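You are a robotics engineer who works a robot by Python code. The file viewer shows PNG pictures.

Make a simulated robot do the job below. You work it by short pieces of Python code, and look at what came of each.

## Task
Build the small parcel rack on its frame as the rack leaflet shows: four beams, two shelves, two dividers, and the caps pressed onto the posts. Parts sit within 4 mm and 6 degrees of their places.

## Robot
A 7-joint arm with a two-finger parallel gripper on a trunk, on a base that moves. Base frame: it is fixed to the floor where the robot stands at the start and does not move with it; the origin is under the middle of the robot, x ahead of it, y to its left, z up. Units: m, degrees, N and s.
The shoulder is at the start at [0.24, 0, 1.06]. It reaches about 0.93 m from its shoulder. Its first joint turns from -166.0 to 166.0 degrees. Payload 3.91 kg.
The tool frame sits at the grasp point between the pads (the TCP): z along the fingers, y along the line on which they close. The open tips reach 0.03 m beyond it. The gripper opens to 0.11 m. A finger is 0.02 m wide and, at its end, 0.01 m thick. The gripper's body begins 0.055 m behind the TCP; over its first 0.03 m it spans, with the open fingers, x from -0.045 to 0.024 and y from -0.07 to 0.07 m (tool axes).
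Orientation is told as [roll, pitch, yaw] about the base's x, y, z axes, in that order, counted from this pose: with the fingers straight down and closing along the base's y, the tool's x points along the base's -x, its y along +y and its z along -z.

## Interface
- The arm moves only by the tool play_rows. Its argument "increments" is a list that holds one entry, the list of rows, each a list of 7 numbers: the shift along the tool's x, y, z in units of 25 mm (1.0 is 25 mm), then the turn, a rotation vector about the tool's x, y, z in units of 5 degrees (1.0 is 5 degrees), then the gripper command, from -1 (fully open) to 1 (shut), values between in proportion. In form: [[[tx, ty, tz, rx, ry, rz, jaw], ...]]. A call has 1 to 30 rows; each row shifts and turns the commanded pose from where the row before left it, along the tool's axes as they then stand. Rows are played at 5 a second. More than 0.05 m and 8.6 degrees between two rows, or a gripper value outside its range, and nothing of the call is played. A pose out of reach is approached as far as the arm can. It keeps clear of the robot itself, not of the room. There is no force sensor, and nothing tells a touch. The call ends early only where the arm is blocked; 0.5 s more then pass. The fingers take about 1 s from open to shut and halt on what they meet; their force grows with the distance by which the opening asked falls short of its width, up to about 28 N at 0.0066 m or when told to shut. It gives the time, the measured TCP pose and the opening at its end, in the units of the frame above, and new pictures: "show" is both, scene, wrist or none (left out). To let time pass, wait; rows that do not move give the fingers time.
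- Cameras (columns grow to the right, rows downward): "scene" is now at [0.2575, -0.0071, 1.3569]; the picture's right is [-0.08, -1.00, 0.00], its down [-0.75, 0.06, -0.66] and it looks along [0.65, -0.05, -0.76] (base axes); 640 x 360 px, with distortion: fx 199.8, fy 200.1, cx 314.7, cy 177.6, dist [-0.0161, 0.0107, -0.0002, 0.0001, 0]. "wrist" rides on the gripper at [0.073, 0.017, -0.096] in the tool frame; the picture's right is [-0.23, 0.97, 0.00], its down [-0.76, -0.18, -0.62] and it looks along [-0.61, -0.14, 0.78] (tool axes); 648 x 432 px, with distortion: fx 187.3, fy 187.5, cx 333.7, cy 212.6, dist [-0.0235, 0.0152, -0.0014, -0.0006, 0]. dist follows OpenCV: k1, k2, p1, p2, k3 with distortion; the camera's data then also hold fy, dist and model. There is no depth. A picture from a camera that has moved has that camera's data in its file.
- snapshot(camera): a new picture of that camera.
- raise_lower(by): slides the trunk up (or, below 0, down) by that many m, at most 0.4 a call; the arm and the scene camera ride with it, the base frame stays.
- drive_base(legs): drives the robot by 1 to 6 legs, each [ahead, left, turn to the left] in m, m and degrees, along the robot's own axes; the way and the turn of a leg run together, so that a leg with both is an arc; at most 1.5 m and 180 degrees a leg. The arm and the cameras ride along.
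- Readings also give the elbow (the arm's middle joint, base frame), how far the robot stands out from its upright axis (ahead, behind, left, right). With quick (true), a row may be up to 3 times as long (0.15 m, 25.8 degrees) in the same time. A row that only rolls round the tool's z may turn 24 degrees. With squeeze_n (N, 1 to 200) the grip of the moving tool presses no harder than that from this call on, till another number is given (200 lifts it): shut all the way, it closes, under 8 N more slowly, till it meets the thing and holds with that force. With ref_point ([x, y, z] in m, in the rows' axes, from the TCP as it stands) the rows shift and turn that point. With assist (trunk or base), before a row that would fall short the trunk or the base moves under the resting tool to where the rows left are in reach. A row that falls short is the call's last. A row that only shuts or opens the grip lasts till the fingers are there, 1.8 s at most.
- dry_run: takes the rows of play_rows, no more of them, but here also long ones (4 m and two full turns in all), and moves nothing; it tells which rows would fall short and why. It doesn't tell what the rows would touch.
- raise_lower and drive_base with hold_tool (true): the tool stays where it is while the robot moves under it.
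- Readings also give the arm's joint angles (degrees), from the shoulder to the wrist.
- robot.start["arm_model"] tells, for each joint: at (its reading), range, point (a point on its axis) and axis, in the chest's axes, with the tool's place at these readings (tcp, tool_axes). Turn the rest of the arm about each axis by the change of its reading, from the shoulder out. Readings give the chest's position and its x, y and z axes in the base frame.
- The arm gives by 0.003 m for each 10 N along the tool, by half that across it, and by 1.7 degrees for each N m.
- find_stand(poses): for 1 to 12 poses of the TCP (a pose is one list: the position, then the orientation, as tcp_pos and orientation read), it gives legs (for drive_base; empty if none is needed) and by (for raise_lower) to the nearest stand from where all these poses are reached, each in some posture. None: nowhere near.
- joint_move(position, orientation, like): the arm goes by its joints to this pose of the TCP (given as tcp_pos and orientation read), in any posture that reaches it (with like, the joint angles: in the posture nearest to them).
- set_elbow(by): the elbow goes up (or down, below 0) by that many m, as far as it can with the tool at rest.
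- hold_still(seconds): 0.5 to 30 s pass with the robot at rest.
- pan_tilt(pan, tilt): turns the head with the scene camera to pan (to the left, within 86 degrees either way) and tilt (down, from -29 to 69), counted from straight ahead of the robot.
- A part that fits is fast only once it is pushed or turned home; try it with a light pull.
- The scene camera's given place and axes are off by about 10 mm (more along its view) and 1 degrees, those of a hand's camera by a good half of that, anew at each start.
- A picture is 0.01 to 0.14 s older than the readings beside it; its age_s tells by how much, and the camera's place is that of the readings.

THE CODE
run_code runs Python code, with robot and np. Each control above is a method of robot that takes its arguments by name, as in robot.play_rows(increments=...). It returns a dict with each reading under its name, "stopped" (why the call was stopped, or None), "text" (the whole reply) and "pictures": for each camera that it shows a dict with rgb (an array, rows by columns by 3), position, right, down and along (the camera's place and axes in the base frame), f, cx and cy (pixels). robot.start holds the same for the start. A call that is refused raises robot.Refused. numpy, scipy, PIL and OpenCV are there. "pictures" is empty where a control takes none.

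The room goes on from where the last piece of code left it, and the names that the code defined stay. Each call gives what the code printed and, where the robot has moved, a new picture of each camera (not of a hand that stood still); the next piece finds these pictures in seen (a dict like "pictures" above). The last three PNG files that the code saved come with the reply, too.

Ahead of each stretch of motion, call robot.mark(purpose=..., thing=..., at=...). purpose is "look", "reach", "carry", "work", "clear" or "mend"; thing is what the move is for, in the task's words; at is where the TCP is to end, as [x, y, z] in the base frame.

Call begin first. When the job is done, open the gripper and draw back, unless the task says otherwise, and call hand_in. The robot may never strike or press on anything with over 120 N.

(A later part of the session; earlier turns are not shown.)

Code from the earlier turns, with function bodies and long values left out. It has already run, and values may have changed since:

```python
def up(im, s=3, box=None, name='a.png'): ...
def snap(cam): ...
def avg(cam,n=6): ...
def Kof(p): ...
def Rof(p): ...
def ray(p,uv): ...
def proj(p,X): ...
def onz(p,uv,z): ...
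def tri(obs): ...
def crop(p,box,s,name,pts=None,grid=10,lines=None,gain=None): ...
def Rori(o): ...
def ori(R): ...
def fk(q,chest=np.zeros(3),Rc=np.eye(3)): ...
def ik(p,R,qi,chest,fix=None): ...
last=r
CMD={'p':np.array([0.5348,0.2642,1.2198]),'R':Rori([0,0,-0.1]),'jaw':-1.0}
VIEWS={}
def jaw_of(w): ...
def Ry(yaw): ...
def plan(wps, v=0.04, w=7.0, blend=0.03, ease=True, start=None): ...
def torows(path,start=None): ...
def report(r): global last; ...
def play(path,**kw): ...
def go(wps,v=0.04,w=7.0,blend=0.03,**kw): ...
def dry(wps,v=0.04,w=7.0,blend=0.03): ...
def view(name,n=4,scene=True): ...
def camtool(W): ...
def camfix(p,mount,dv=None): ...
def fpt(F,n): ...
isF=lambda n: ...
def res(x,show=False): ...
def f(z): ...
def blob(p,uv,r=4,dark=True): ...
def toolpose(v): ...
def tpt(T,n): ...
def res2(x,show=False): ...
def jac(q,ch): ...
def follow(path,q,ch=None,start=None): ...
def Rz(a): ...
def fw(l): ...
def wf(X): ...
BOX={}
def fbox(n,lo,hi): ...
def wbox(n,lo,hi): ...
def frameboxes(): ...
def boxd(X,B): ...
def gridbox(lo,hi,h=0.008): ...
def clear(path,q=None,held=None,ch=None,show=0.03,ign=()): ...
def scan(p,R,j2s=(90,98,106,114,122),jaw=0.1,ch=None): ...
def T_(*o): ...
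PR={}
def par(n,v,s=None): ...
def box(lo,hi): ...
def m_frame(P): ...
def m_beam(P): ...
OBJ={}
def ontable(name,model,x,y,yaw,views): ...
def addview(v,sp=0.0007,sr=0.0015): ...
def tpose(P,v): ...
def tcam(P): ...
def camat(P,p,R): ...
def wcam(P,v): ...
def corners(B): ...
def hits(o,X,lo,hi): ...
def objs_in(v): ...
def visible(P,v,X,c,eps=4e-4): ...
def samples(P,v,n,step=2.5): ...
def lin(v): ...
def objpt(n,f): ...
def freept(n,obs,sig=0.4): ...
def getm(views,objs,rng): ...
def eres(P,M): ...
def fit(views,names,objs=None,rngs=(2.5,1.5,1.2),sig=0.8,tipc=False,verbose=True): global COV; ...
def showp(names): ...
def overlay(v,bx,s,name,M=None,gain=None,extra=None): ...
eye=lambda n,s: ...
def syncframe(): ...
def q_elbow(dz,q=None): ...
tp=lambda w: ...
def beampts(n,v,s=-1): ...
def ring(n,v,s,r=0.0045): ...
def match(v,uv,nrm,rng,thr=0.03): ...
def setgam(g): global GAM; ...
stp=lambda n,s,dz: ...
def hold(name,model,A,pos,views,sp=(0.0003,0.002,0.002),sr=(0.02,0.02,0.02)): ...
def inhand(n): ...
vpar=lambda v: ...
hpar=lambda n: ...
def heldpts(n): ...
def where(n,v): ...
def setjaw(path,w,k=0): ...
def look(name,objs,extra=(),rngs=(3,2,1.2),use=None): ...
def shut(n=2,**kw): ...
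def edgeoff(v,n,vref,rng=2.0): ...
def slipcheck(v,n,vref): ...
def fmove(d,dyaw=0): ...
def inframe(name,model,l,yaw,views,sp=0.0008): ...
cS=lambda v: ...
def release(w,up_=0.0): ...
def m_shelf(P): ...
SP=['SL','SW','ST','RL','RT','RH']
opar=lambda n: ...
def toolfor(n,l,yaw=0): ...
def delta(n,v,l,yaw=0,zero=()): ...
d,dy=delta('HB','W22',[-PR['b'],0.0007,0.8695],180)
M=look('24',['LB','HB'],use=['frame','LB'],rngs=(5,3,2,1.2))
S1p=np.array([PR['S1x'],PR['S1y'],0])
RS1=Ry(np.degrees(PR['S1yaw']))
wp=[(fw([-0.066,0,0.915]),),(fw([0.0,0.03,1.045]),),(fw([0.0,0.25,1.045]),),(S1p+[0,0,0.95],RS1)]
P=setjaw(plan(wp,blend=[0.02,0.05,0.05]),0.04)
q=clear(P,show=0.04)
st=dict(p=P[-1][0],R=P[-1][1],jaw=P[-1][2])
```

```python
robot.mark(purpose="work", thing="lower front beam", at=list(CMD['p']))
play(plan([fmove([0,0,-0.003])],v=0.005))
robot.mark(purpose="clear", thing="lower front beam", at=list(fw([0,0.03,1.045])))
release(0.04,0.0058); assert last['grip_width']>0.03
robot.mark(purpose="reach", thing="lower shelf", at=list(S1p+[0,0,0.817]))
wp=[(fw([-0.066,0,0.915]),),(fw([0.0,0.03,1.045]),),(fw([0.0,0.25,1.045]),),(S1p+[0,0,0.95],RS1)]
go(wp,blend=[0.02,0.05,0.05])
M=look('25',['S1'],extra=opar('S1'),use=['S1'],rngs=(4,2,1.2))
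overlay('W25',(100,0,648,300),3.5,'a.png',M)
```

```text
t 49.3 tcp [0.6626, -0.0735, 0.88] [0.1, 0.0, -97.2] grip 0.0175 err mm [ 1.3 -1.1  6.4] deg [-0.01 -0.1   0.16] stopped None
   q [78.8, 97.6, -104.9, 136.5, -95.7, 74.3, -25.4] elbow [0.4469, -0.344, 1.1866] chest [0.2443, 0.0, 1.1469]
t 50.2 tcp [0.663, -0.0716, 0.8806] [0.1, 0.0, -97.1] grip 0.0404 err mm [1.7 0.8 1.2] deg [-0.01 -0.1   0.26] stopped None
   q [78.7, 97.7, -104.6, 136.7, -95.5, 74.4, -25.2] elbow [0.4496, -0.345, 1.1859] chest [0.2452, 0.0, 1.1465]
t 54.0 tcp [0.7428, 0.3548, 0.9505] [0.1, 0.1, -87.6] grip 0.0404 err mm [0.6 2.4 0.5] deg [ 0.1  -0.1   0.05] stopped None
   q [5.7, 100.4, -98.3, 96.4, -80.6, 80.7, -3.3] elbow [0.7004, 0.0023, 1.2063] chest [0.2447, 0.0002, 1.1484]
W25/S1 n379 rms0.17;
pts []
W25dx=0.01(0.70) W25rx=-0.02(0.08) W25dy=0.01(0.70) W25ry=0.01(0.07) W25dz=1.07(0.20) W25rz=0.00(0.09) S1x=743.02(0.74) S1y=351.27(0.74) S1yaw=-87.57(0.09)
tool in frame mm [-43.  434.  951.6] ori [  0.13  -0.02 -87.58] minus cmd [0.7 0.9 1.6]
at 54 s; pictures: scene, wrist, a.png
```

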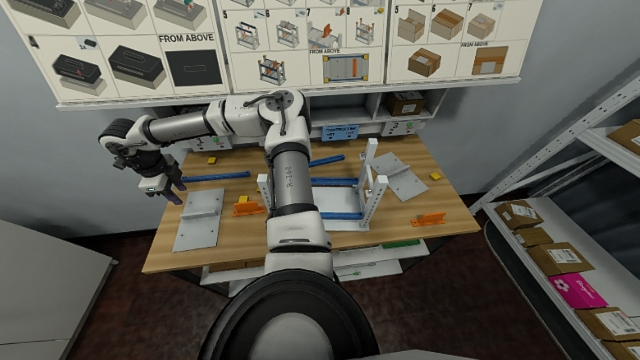

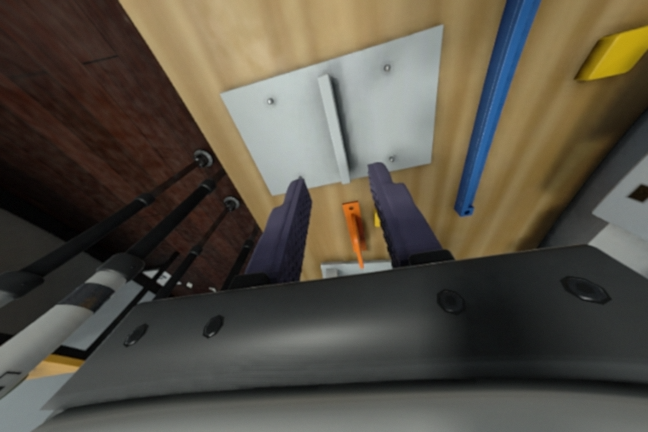

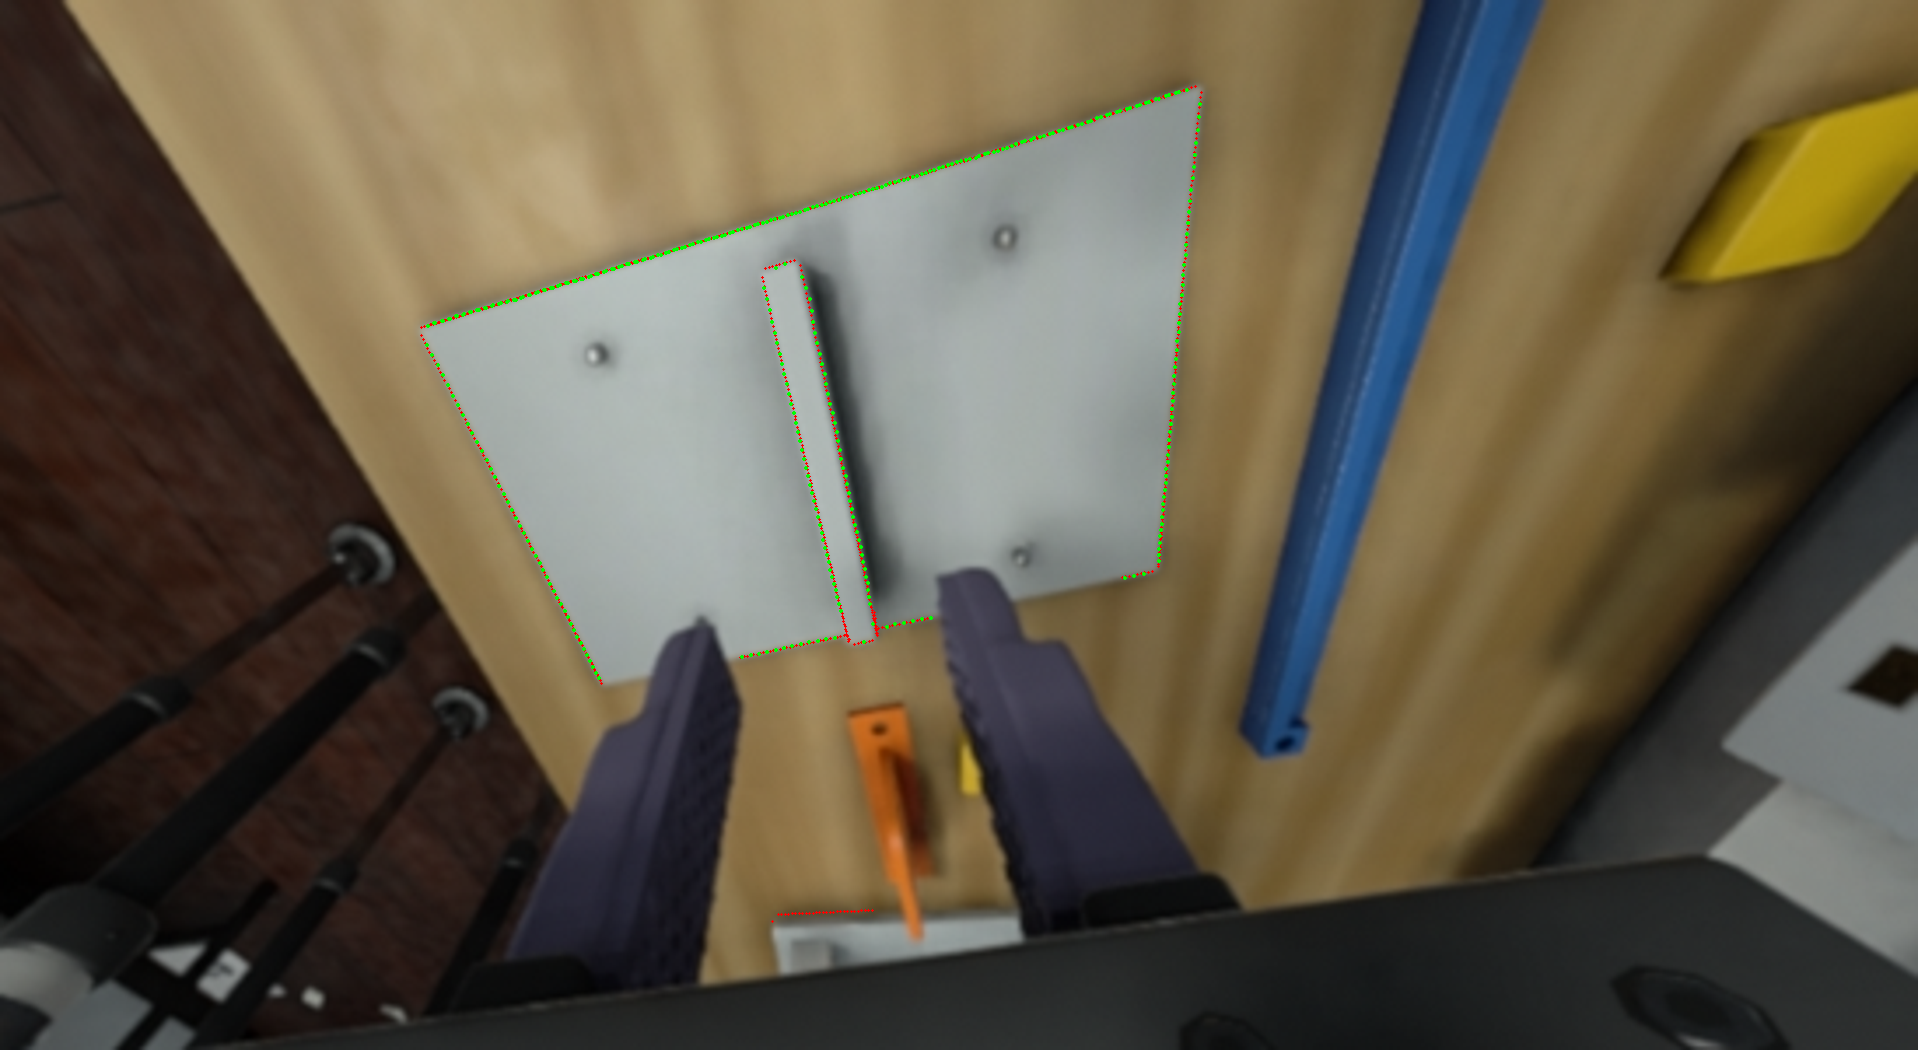

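```python
M=fit(['W1','W2','W3','W4','W17','W18','W19','W25'],SP+opar('S1')+opar('S2')+vpar('W25')+vpar('W17')+vpar('W18')+vpar('W19'),objs=['S1','S2','B'],rngs=(2,1.2)); showp(SP+opar('S1')+opar('S2')+vpar('W25'))
p,R=tpose(PR,'W25'); off=p-CMD['p']; print(off)
r=robot.set_elbow(by=0.07); report(r)
S1p=np.array([PR['S1x'],PR['S1y'],0]); RS1=Ry(np.degrees(PR['S1yaw']))
CMDOFF=np.array([0.0007,0.0007,0.0])
P=plan([(S1p+[0,0,0.86]-CMDOFF,RS1),(S1p+[0,0,0.8175]-CMDOFF,)],v=[0.035,0.018]); clear(P,show=0.05); play(P)
M=look('26',['S1'],use=['S1'])
p,R=tpose(PR,'W26'); pc,_=OBJ['S1']['pose'](PR,'W26'); h=R.T@(pc-p); print('shelf in hand',h)
overlay('W26',(0,0,648,330),3,'a.png',M)
```

```text
W1/B n2 rms0.51; W1/S1 n125 rms0.13; W2/B n25 rms0.33; W2/S1 n148 rms0.12; W3/B n4 rms0.24; W3/S2 n38 rms0.14; W4/B n10 rms0.25; W4/S2 n12 rms0.36; W17/B n287 rms0.21; W17/S2 n194 rms0.24; W18/B n231 rms0.32; W18/S2 n107 rms0.11; W19/S2 n111 rms0.15; W25/S1 n381 rms0.16;
pts []
SL=237.21(0.44) SW=139.29(0.31) ST=4.65(0.38) RL=118.41(0.51) RT=11.20(0.13) RH=31.37(0.41) S1x=742.24(0.17) S1y=352.30(0.22) S1yaw=-87.60(0.08) S2x=856.76(0.27) S2y=-428.24(0.30) S2yaw=-70.29(0.08) W25dx=-0.68(0.27) W25rx=0.02(0.08) W25dy=0.72(0.36) W25ry=0.04(0.06) W25dz=0.76(0.34) W25rz=-0.02(0.07)
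[0.     0.0016 0.0013]
t 55.0 tcp [0.7427, 0.3546, 0.9505] [0.2, 0.1, -87.6] grip 0.0404 err mm [0.5 2.2 0.5] deg [ 0.11 -0.2   0.05] stopped None
   q [2.5, 112.4, -110.4, 96.5, -68.6, 68.7, -6.7] elbow [0.686, 0.0183, 1.2756] chest [0.2448, 0.0001, 1.1482]
7 rows; q end [  -2.  101. -121.   93.  -79.   59.   -4.] elbow [0.7001 0.0395 1.2007] limit margins [162.  13.  26.  50.  85.  48. 166.]
    []
t 56.8 tcp [0.7436, 0.3516, 0.8191] [0.1, 0.0, -87.6] grip 0.0404 err mm [ 2.1 -0.   1.6] deg [ 0.  -0.1 -0. ] stopped None
   q [-0.3, 99.3, -118.1, 93.5, -81.4, 61.7, -3.2] elbow [0.7023, 0.0349, 1.1907] chest [0.2444, 0.0006, 1.148]
W26/S1 n319 rms0.25;
pts []
W26dx=0.46(0.05) W26rx=-0.04(0.05) W26dy=-0.34(0.10) W26ry=0.12(0.03) W26dz=1.29(0.05) W26rz=0.11(0.05)
tool in frame mm [-42.7 431.4 819.8] ori [ -0.03  -0.05 -87.49] minus cmd [ 1.3 -1.   2.3]
shelf in hand [ 0.0017 -0.0005  0.0388]
at 57 s; pictures: scene, wrist, a.png
```

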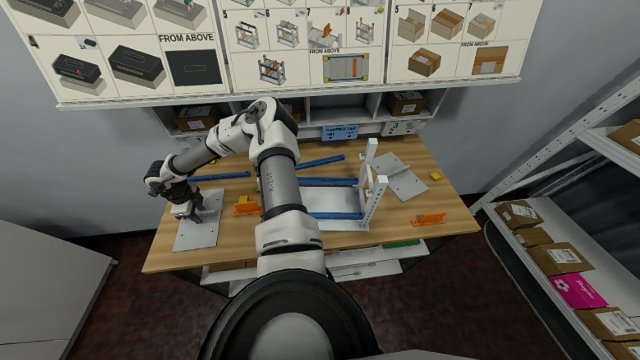

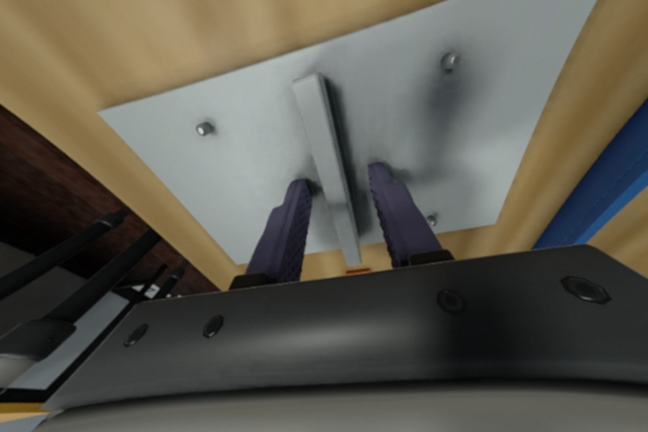

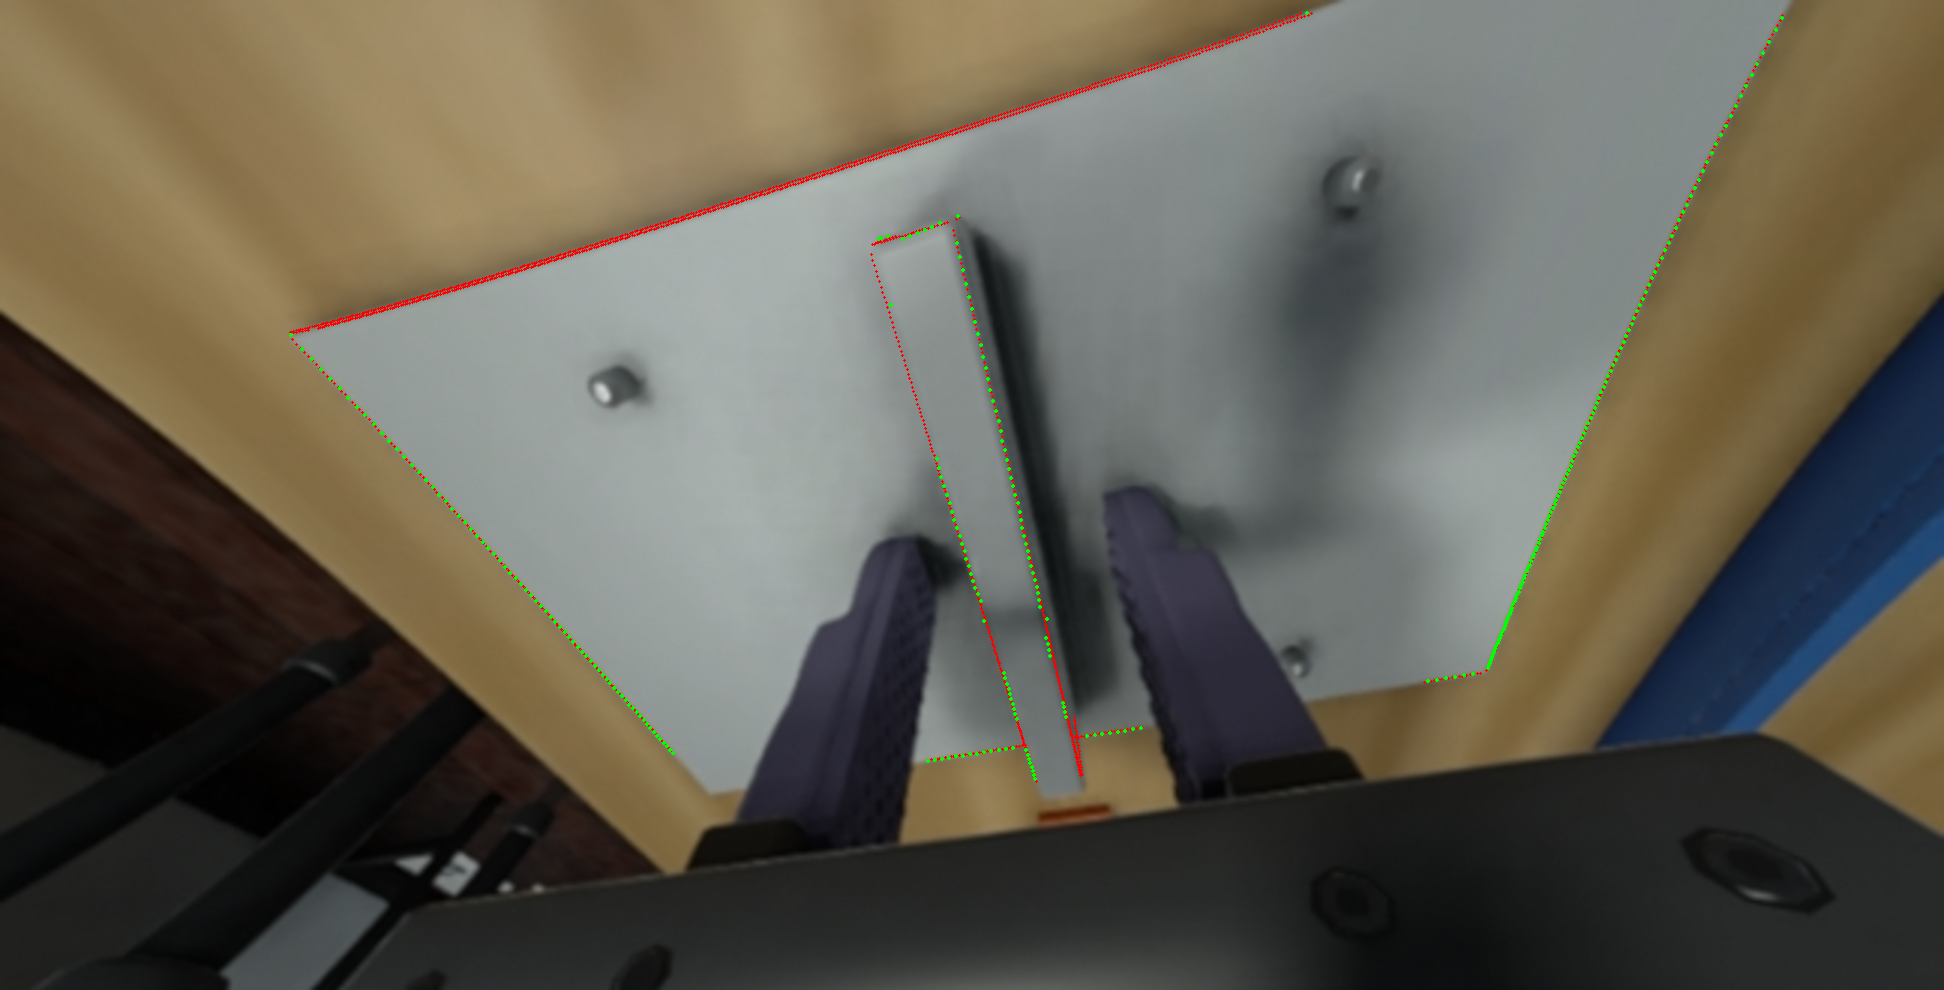

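```python
shut(3)
A_SH=np.diag([-1.,1,-1])
robot.mark(purpose="carry", thing="lower shelf", at=list(fw([0,0,0.902])))
play(plan([(CMD['p']+[0,0,0.045],)],v=0.015)); assert 0.009<last['grip_width']<0.014
view('27'); addview('W27')
hold('HS',m_shelf,A_SH,[h[0],0,h[2]],['W27'],sp=(0.002,0.002,0.002),sr=(0.02,0.02,0.02))
M=fit(['W27'],hpar('HS'),objs=['HS'],rngs=(4,3,2,1.2)); showp(hpar('HS'))
overlay('W27',(0,0,648,330),3,'a.png',M)
pS,RS=toolfor('HS',[0,0.0005,1.016],0); print(pS,ori(RS))
CMDOFF=np.array([0.001,0,0.0])
wp=[(np.r_[CMD['p'][:2]+[-0.005,-0.03],1.12],Ry(-48)),(np.r_[pS[:2],1.122]-CMDOFF,RS),(pS-CMDOFF,)]
P=plan(wp,v=[0.035,0.035,0.02],blend=[0.04,0.015]); q=clear(P,held=heldpts('HS'),ign=('div1',))
```

```text
t 58.2 tcp [0.7436, 0.3515, 0.8191] [0.1, 0.1, -87.6] grip 0.0117 err mm [ 2.1 -0.1  1.6] deg [ 0.1 -0.1 -0. ] stopped None
   q [-0.2, 99.3, -118.1, 93.5, -81.4, 61.7, -3.2] elbow [0.7023, 0.0349, 1.1907] chest [0.2444, 0.0006, 1.148]
t 59.4 tcp [0.7428, 0.3509, 0.8617] [0.1, 0.0, -87.6] grip 0.0117 err mm [ 1.3 -0.7 -0.8] deg [ 0.  -0.1 -0. ] stopped None
   q [1.2, 103.1, -114.8, 95.4, -78.2, 64.7, -3.8] elbow [0.6981, 0.0241, 1.2137] chest [0.2446, 0.0006, 1.1479]
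W27/HS n302 rms0.20;
pts []
HSx=1.90(0.09) HSy=-0.21(0.05) HSz=38.57(0.04) HSrx=0.03(0.03) HSry=0.01(0.06) HSrz=0.11(0.05)
[ 0.734  -0.0822  1.0546] [ 0.      0.     -6.9725]
23 rows; q end [  74.   98.  -76.  122.  -76.   97. -123.] elbow [ 0.4769 -0.3319  1.2054] limit margins [90.  5. 34. 25. 87. 13. 48.]
    [('held', 'postFL', 19, 20), ('held', 'postBL', 19, 20), ('held', 'postBR', 20, 20), ('held', 'postFR', 20, 20), ('held', 'upbrBL', 21, 22), ('held', 'upbrFL', 21, 22), ('held', 'upbrBR', 21, 22), ('held', 'upbrFR', 21, 22)]
at 59 s; pictures: scene, wrist, a.png
```

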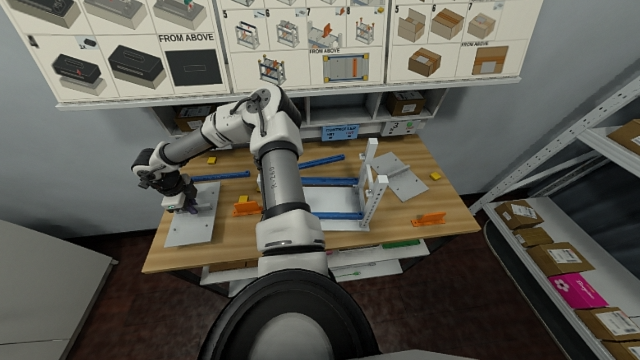

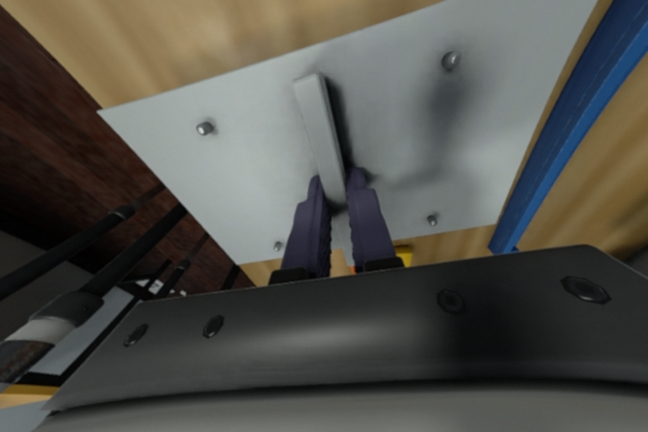

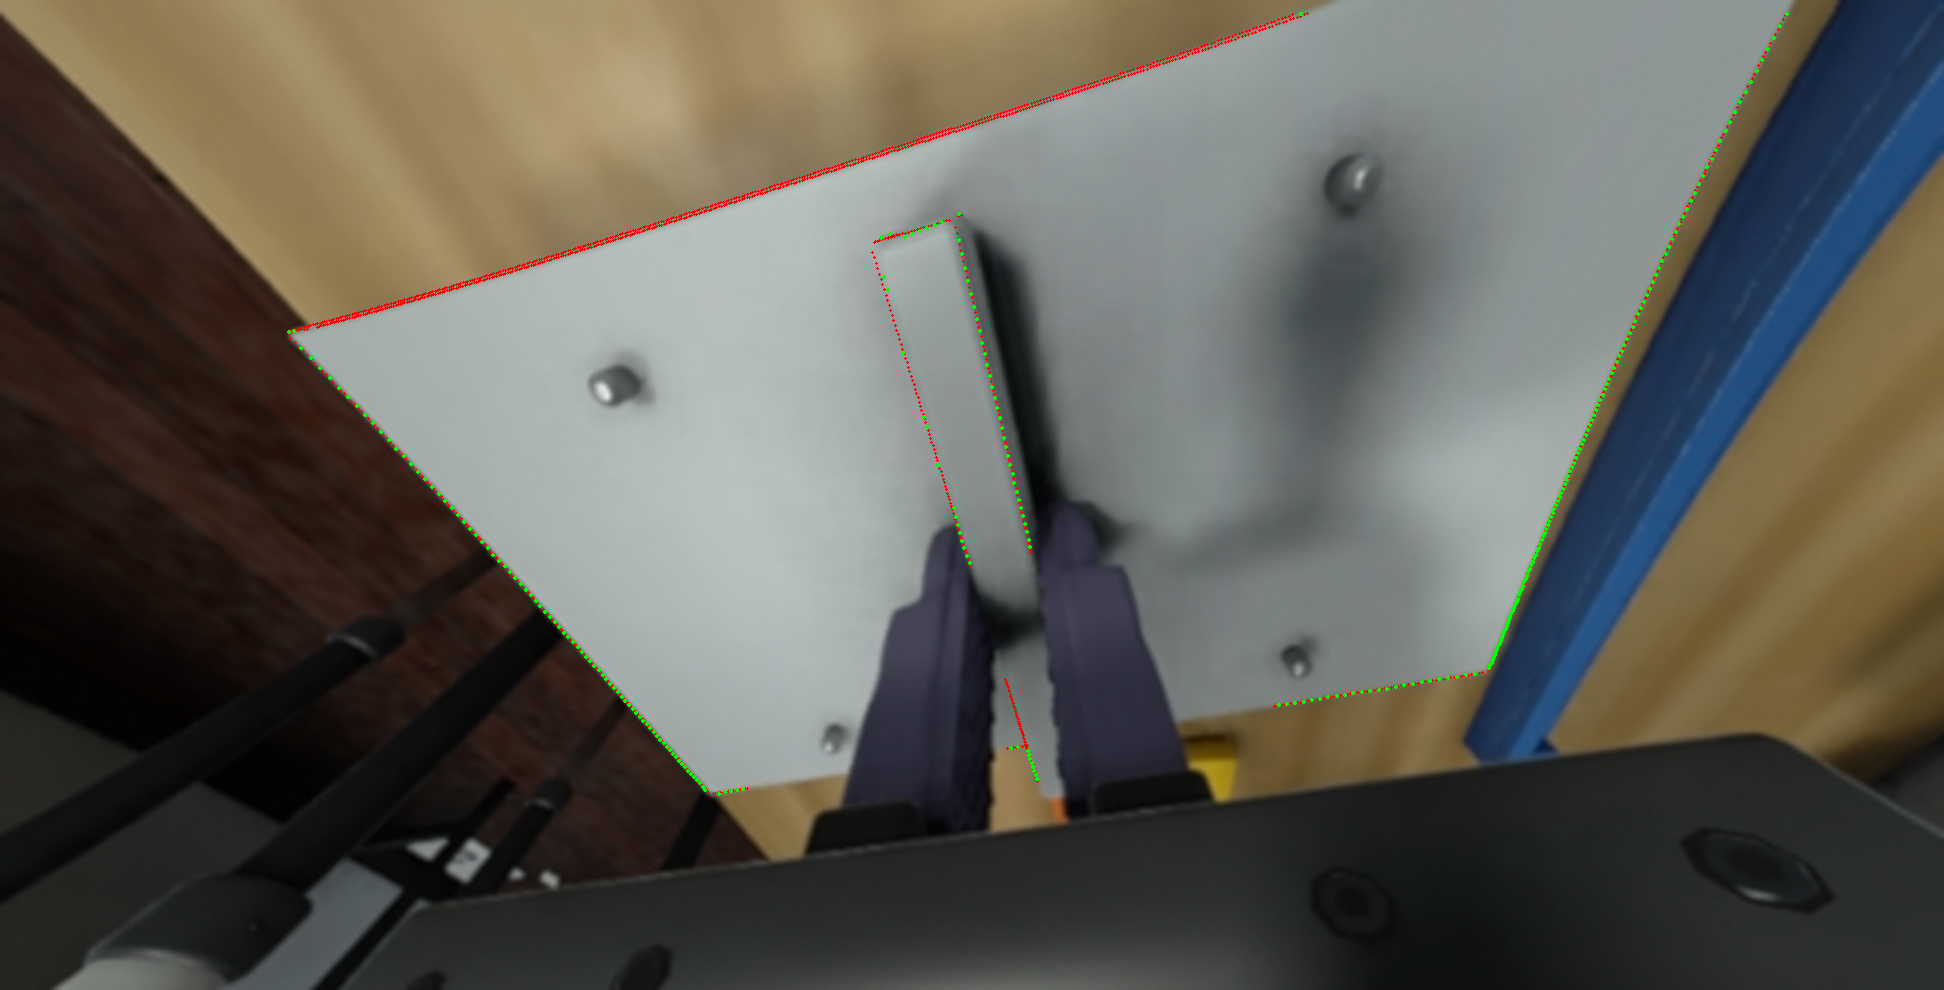

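```python
pS,RS=toolfor('HS',[0,0.0005,1.010],0)
wp=[(np.r_[CMD['p'][:2]+[-0.005,-0.03],1.12],Ry(-48)),(np.r_[pS[:2],1.122]-CMDOFF,RS),(pS-CMDOFF,)]
go(wp,v=[0.035,0.035,0.02],blend=[0.04,0.015])
M=look('28',['HS','LB','LF'],use=['frame','LB','LF'],rngs=(4,3,2,1.2)); where('HS','W28'); slipcheck('W28','HS','W27')
overlay('W28',(0,0,648,330),3,'a.png',M)
```

```text
t 64.6 tcp [0.7333, -0.0815, 1.0491] [0.3, -0.1, -7.2] grip 0.0117 err mm [0.3 0.7 0.5] deg [ 0.29 -0.14 -0.23] stopped None
   q [73.7, 98.4, -77.5, 121.8, -76.2, 95.8, -123.2] elbow [0.4776, -0.3335, 1.2076] chest [0.2451, 0.0009, 1.1474]
W28/frame n226 rms0.23;
pts []
W28dx=0.17(0.12) W28rx=0.01(0.08) W28dy=0.80(0.18) W28ry=-0.06(0.03) W28dz=-0.31(0.36) W28rz=0.02(0.03)
tool in frame mm [   1.8    1.8 1048.9] ori [ 0.25 -0.19 -7.14] minus cmd [1.1 1.  0.3]
HS W28 in frame mm [   0.1    1.7 1010.3] deg [ 0.21 -0.18 -0.17]
  slip px (0, 0, 2) [-0.67, -0.46]
  slip px (0, 4, 5) [0.07, 0.21, 0.36]
  slip px (0, 4, 6) [-0.45]
  slip px (0, 5, 7) [0.14]
  slip px (0, 6, 7) [0.03, -0.0, -0.07, 0.2]
  slip px (1, 4, 5) [0.76, 0.21, -0.5]
  slip px (1, 4, 6) [-0.2]
  slip px (1, 6, 7) [0.31, 0.47]
at 65 s; pictures: scene, wrist, a.png
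```

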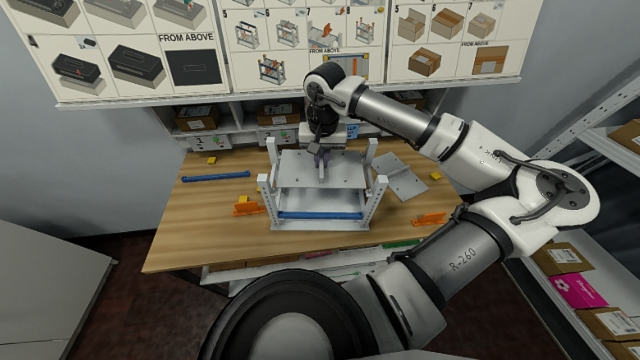

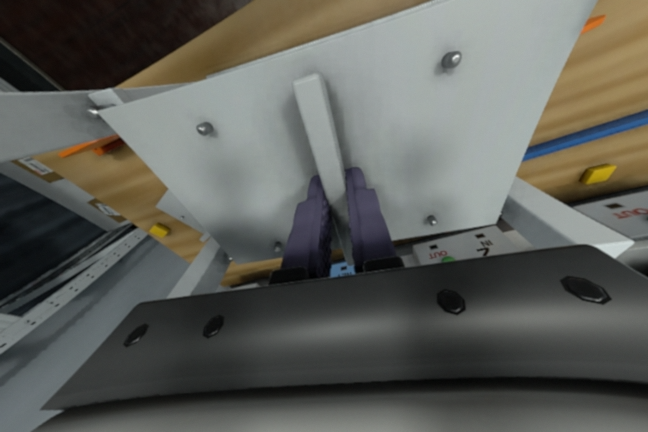

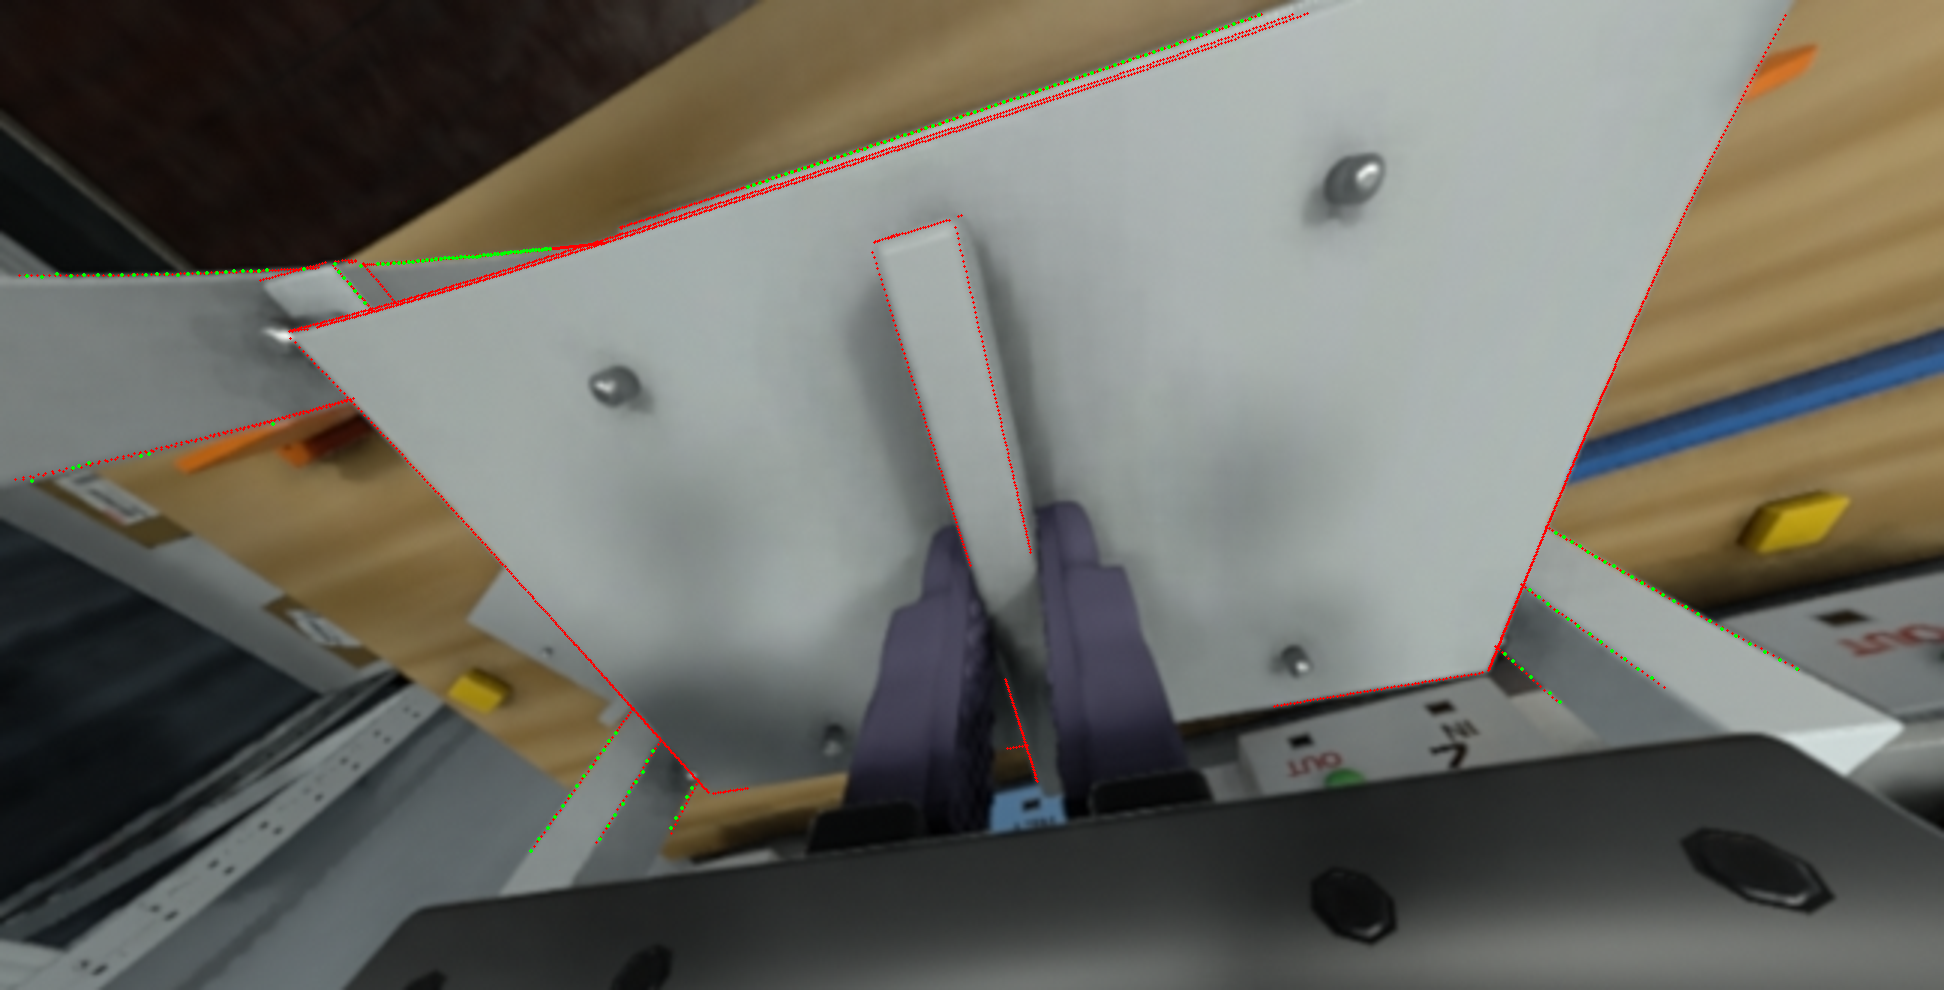

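```python
d,dy=delta('HS','W28',[0,0,1.003],0); d2=d+[0,0,-0.021]; print(d,dy)
play(plan([fmove(d,dy),fmove(d2,dy)],v=0.007,blend=0))
M=look('29',['HS','LB','LF'],use=['frame','LB','LF'],rngs=(4,3,2,1.2)); where('HS','W29'); slipcheck('W29','HS','W28')
overlay('W29',(0,0,648,330),3,'a.png',M)
```

```text
[-0.0001 -0.0017 -0.0073] 0.1724004441429372
t 66.1 tcp [0.7338, -0.0854, 1.0209] [0.2, 0.0, -6.7] grip 0.0117 err mm [ 1.1 -1.5  0.6] deg [ 0.2  -0.02  0.1 ] stopped None
   q [74.3, 96.4, -80.8, 122.9, -79.6, 94.0, -123.9] elbow [0.473, -0.3326, 1.1925] chest [0.2451, 0.0009, 1.1474]
W29/frame n596 rms0.35;
pts []
W29dx=-0.09(0.08) W29rx=-0.03(0.04) W29dy=-0.12(0.13) W29ry=-0.10(0.02) W29dz=-0.19(0.04) W29rz=0.05(0.02)
tool in frame mm [   1.9   -1.8 1020.7] ori [ 0.17 -0.18 -6.63] minus cmd [ 1.  -0.8  0.4]
HS W29 in frame mm [  0.1  -1.9 982.1] deg [ 0.13 -0.17  0.34]
  slip px (0, 0, 2) [0.37, 0.03]
  slip px (0, 4, 5) [0.1, 0.3, -0.28]
  slip px (0, 4, 6) [0.02]
  slip px (0, 5, 7) [-0.01]
  slip px (0, 6, 7) [0.03, 0.02, 0.02, -0.14]
  slip px (1, 4, 5) [0.06, 0.02, 0.07]
  slip px (1, 4, 6) [0.07]
  slip px (1, 6, 7) [0.0, -0.01]
at 66 s; pictures: scene, wrist, a.png
```

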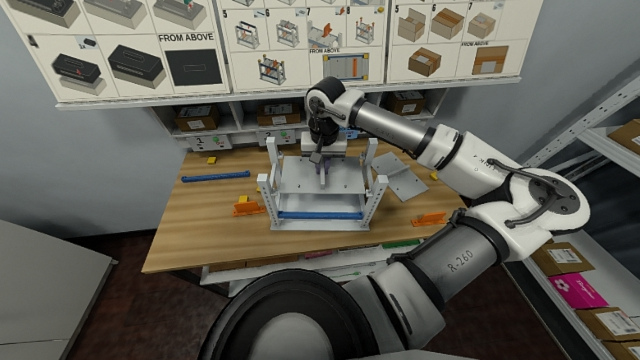

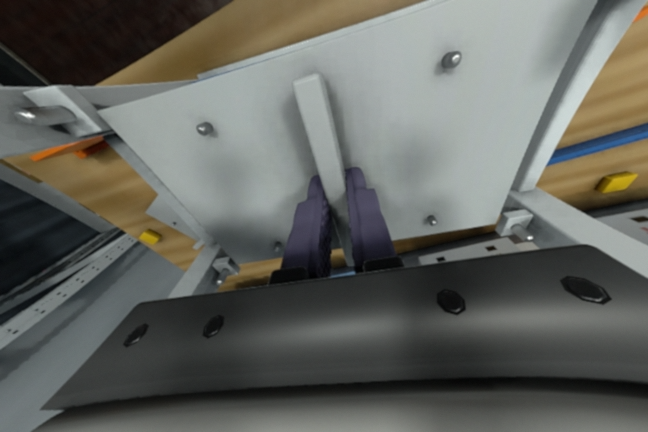

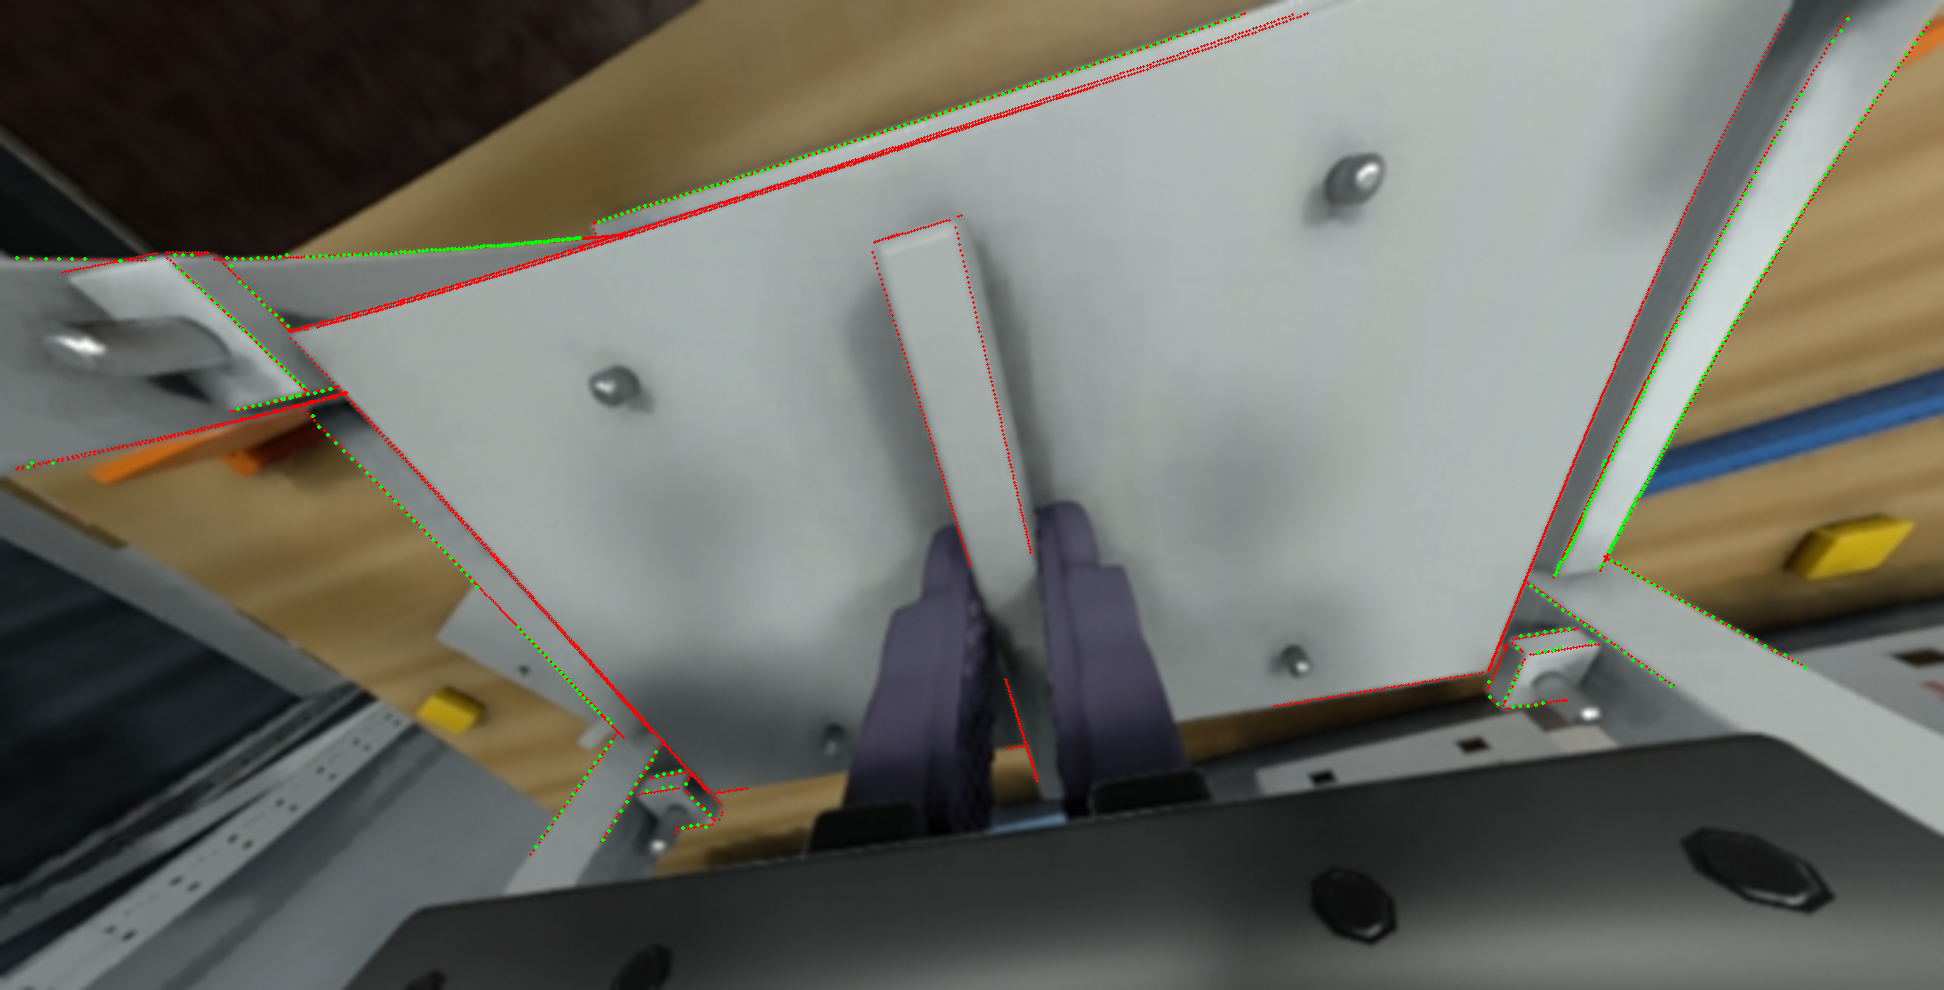

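```python
d,dy=delta('HS','W29',[0,0.0004,0.874],0); print(d,dy)
P=plan([fmove(d,dy*0.6)],v=0.022); clear(P+plan([fmove(d+[0,0,-0.014],dy)],start=dict(p=P[-1][0],R=P[-1][1],jaw=1)),show=0.05)
```

```text
[-0.0001  0.0023 -0.1081] -0.3433823711455659
7 rows; q end [  74.   88.  -96.  124.  -95.   86. -122.] elbow [ 0.4777 -0.3363  1.1327] limit margins [90. 28. 51. 22. 69. 22. 49.]
    [('fore', 'postFR', 14, 6), ('body', 'upbrBL', 44, 5), ('body', 'upbrBR', 46, 3)]
at 66 s; pictures: none, as the robot has not moved
```

```python
r=robot.set_elbow(by=0.06); report(r)
P=plan([fmove([d[0],0.0018,d[2]],-0.2)],v=0.022); clear(P,show=0.05); play(P)
M=look('30',['HS','LB','LF'],use=['frame','LB','LF'],rngs=(4,3,2,1.2)); where('HS','W30'); slipcheck('W30','HS','W28')
overlay('W30',(0,0,648,330),3,'a.png',M)
crop(VIEWS['S30'],(255,160,385,235),14,'b.png',grid=0)
```

```text
t 66.9 tcp [0.7339, -0.0854, 1.0213] [0.1, 0.0, -6.7] grip 0.0117 err mm [ 1.2 -1.5  1. ] deg [ 0.1  -0.01  0.1 ] stopped None
   q [75.4, 106.0, -85.8, 122.9, -74.3, 84.7, -126.1] elbow [0.4652, -0.3244, 1.2474] chest [0.2449, 0.0011, 1.1477]
6 rows; q end [  73.   99. -100.  124.  -88.   77. -122.] elbow [ 0.4827 -0.3308  1.1974] limit margins [89. 19. 47. 22. 76. 31. 47.]
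    [('body', 'upbrBL', 45, 5), ('body', 'upbrBR', 46, 3), ('fore', 'postFR', 48, 5)]
t 68.6 tcp [0.7348, -0.0826, 0.9113] [0.2, -0.1, -6.7] grip 0.0117 err mm [ 2.  -0.5 -0.8] deg [ 0.19 -0.12  0.3 ] stopped None
   q [72.8, 98.7, -99.6, 124.4, -88.2, 77.0, -122.8] elbow [0.4836, -0.3324, 1.1935] chest [0.2451, 0.001, 1.1477]
W30/frame n203 rms0.39; W30/LB n5 rms0.44; W30/LF n41 rms0.45;
pts []
W30dx=-0.11(0.10) W30rx=0.00(0.06) W30dy=0.66(0.14) W30ry=-0.17(0.07) W30dz=0.91(0.14) W30rz=-0.02(0.02)
tool in frame mm [  1.4   1.7 913.3] ori [ 0.17 -0.31 -6.65] minus cmd [0.8 0.9 1.1]
HS W30 in frame mm [ -0.3   1.6 874.7] deg [ 0.14 -0.3   0.33]
  slip px (0, 0, 2) [0.53, -0.38]
  slip px (0, 4, 5) [-0.11, -0.2, -0.16]
  slip px (0, 4, 6) [-0.37]
  slip px (0, 5, 7) [-0.19]
  slip px (0, 6, 7) [0.03, 0.04, 0.04, -0.16]
  slip px (1, 4, 5) [0.03, 0.01, 0.94]
  slip px (1, 4, 6) [0.12]
  slip px (1, 6, 7) [0.01, 0.0]
at 69 s; pictures: scene, wrist, a.png, b.png
```

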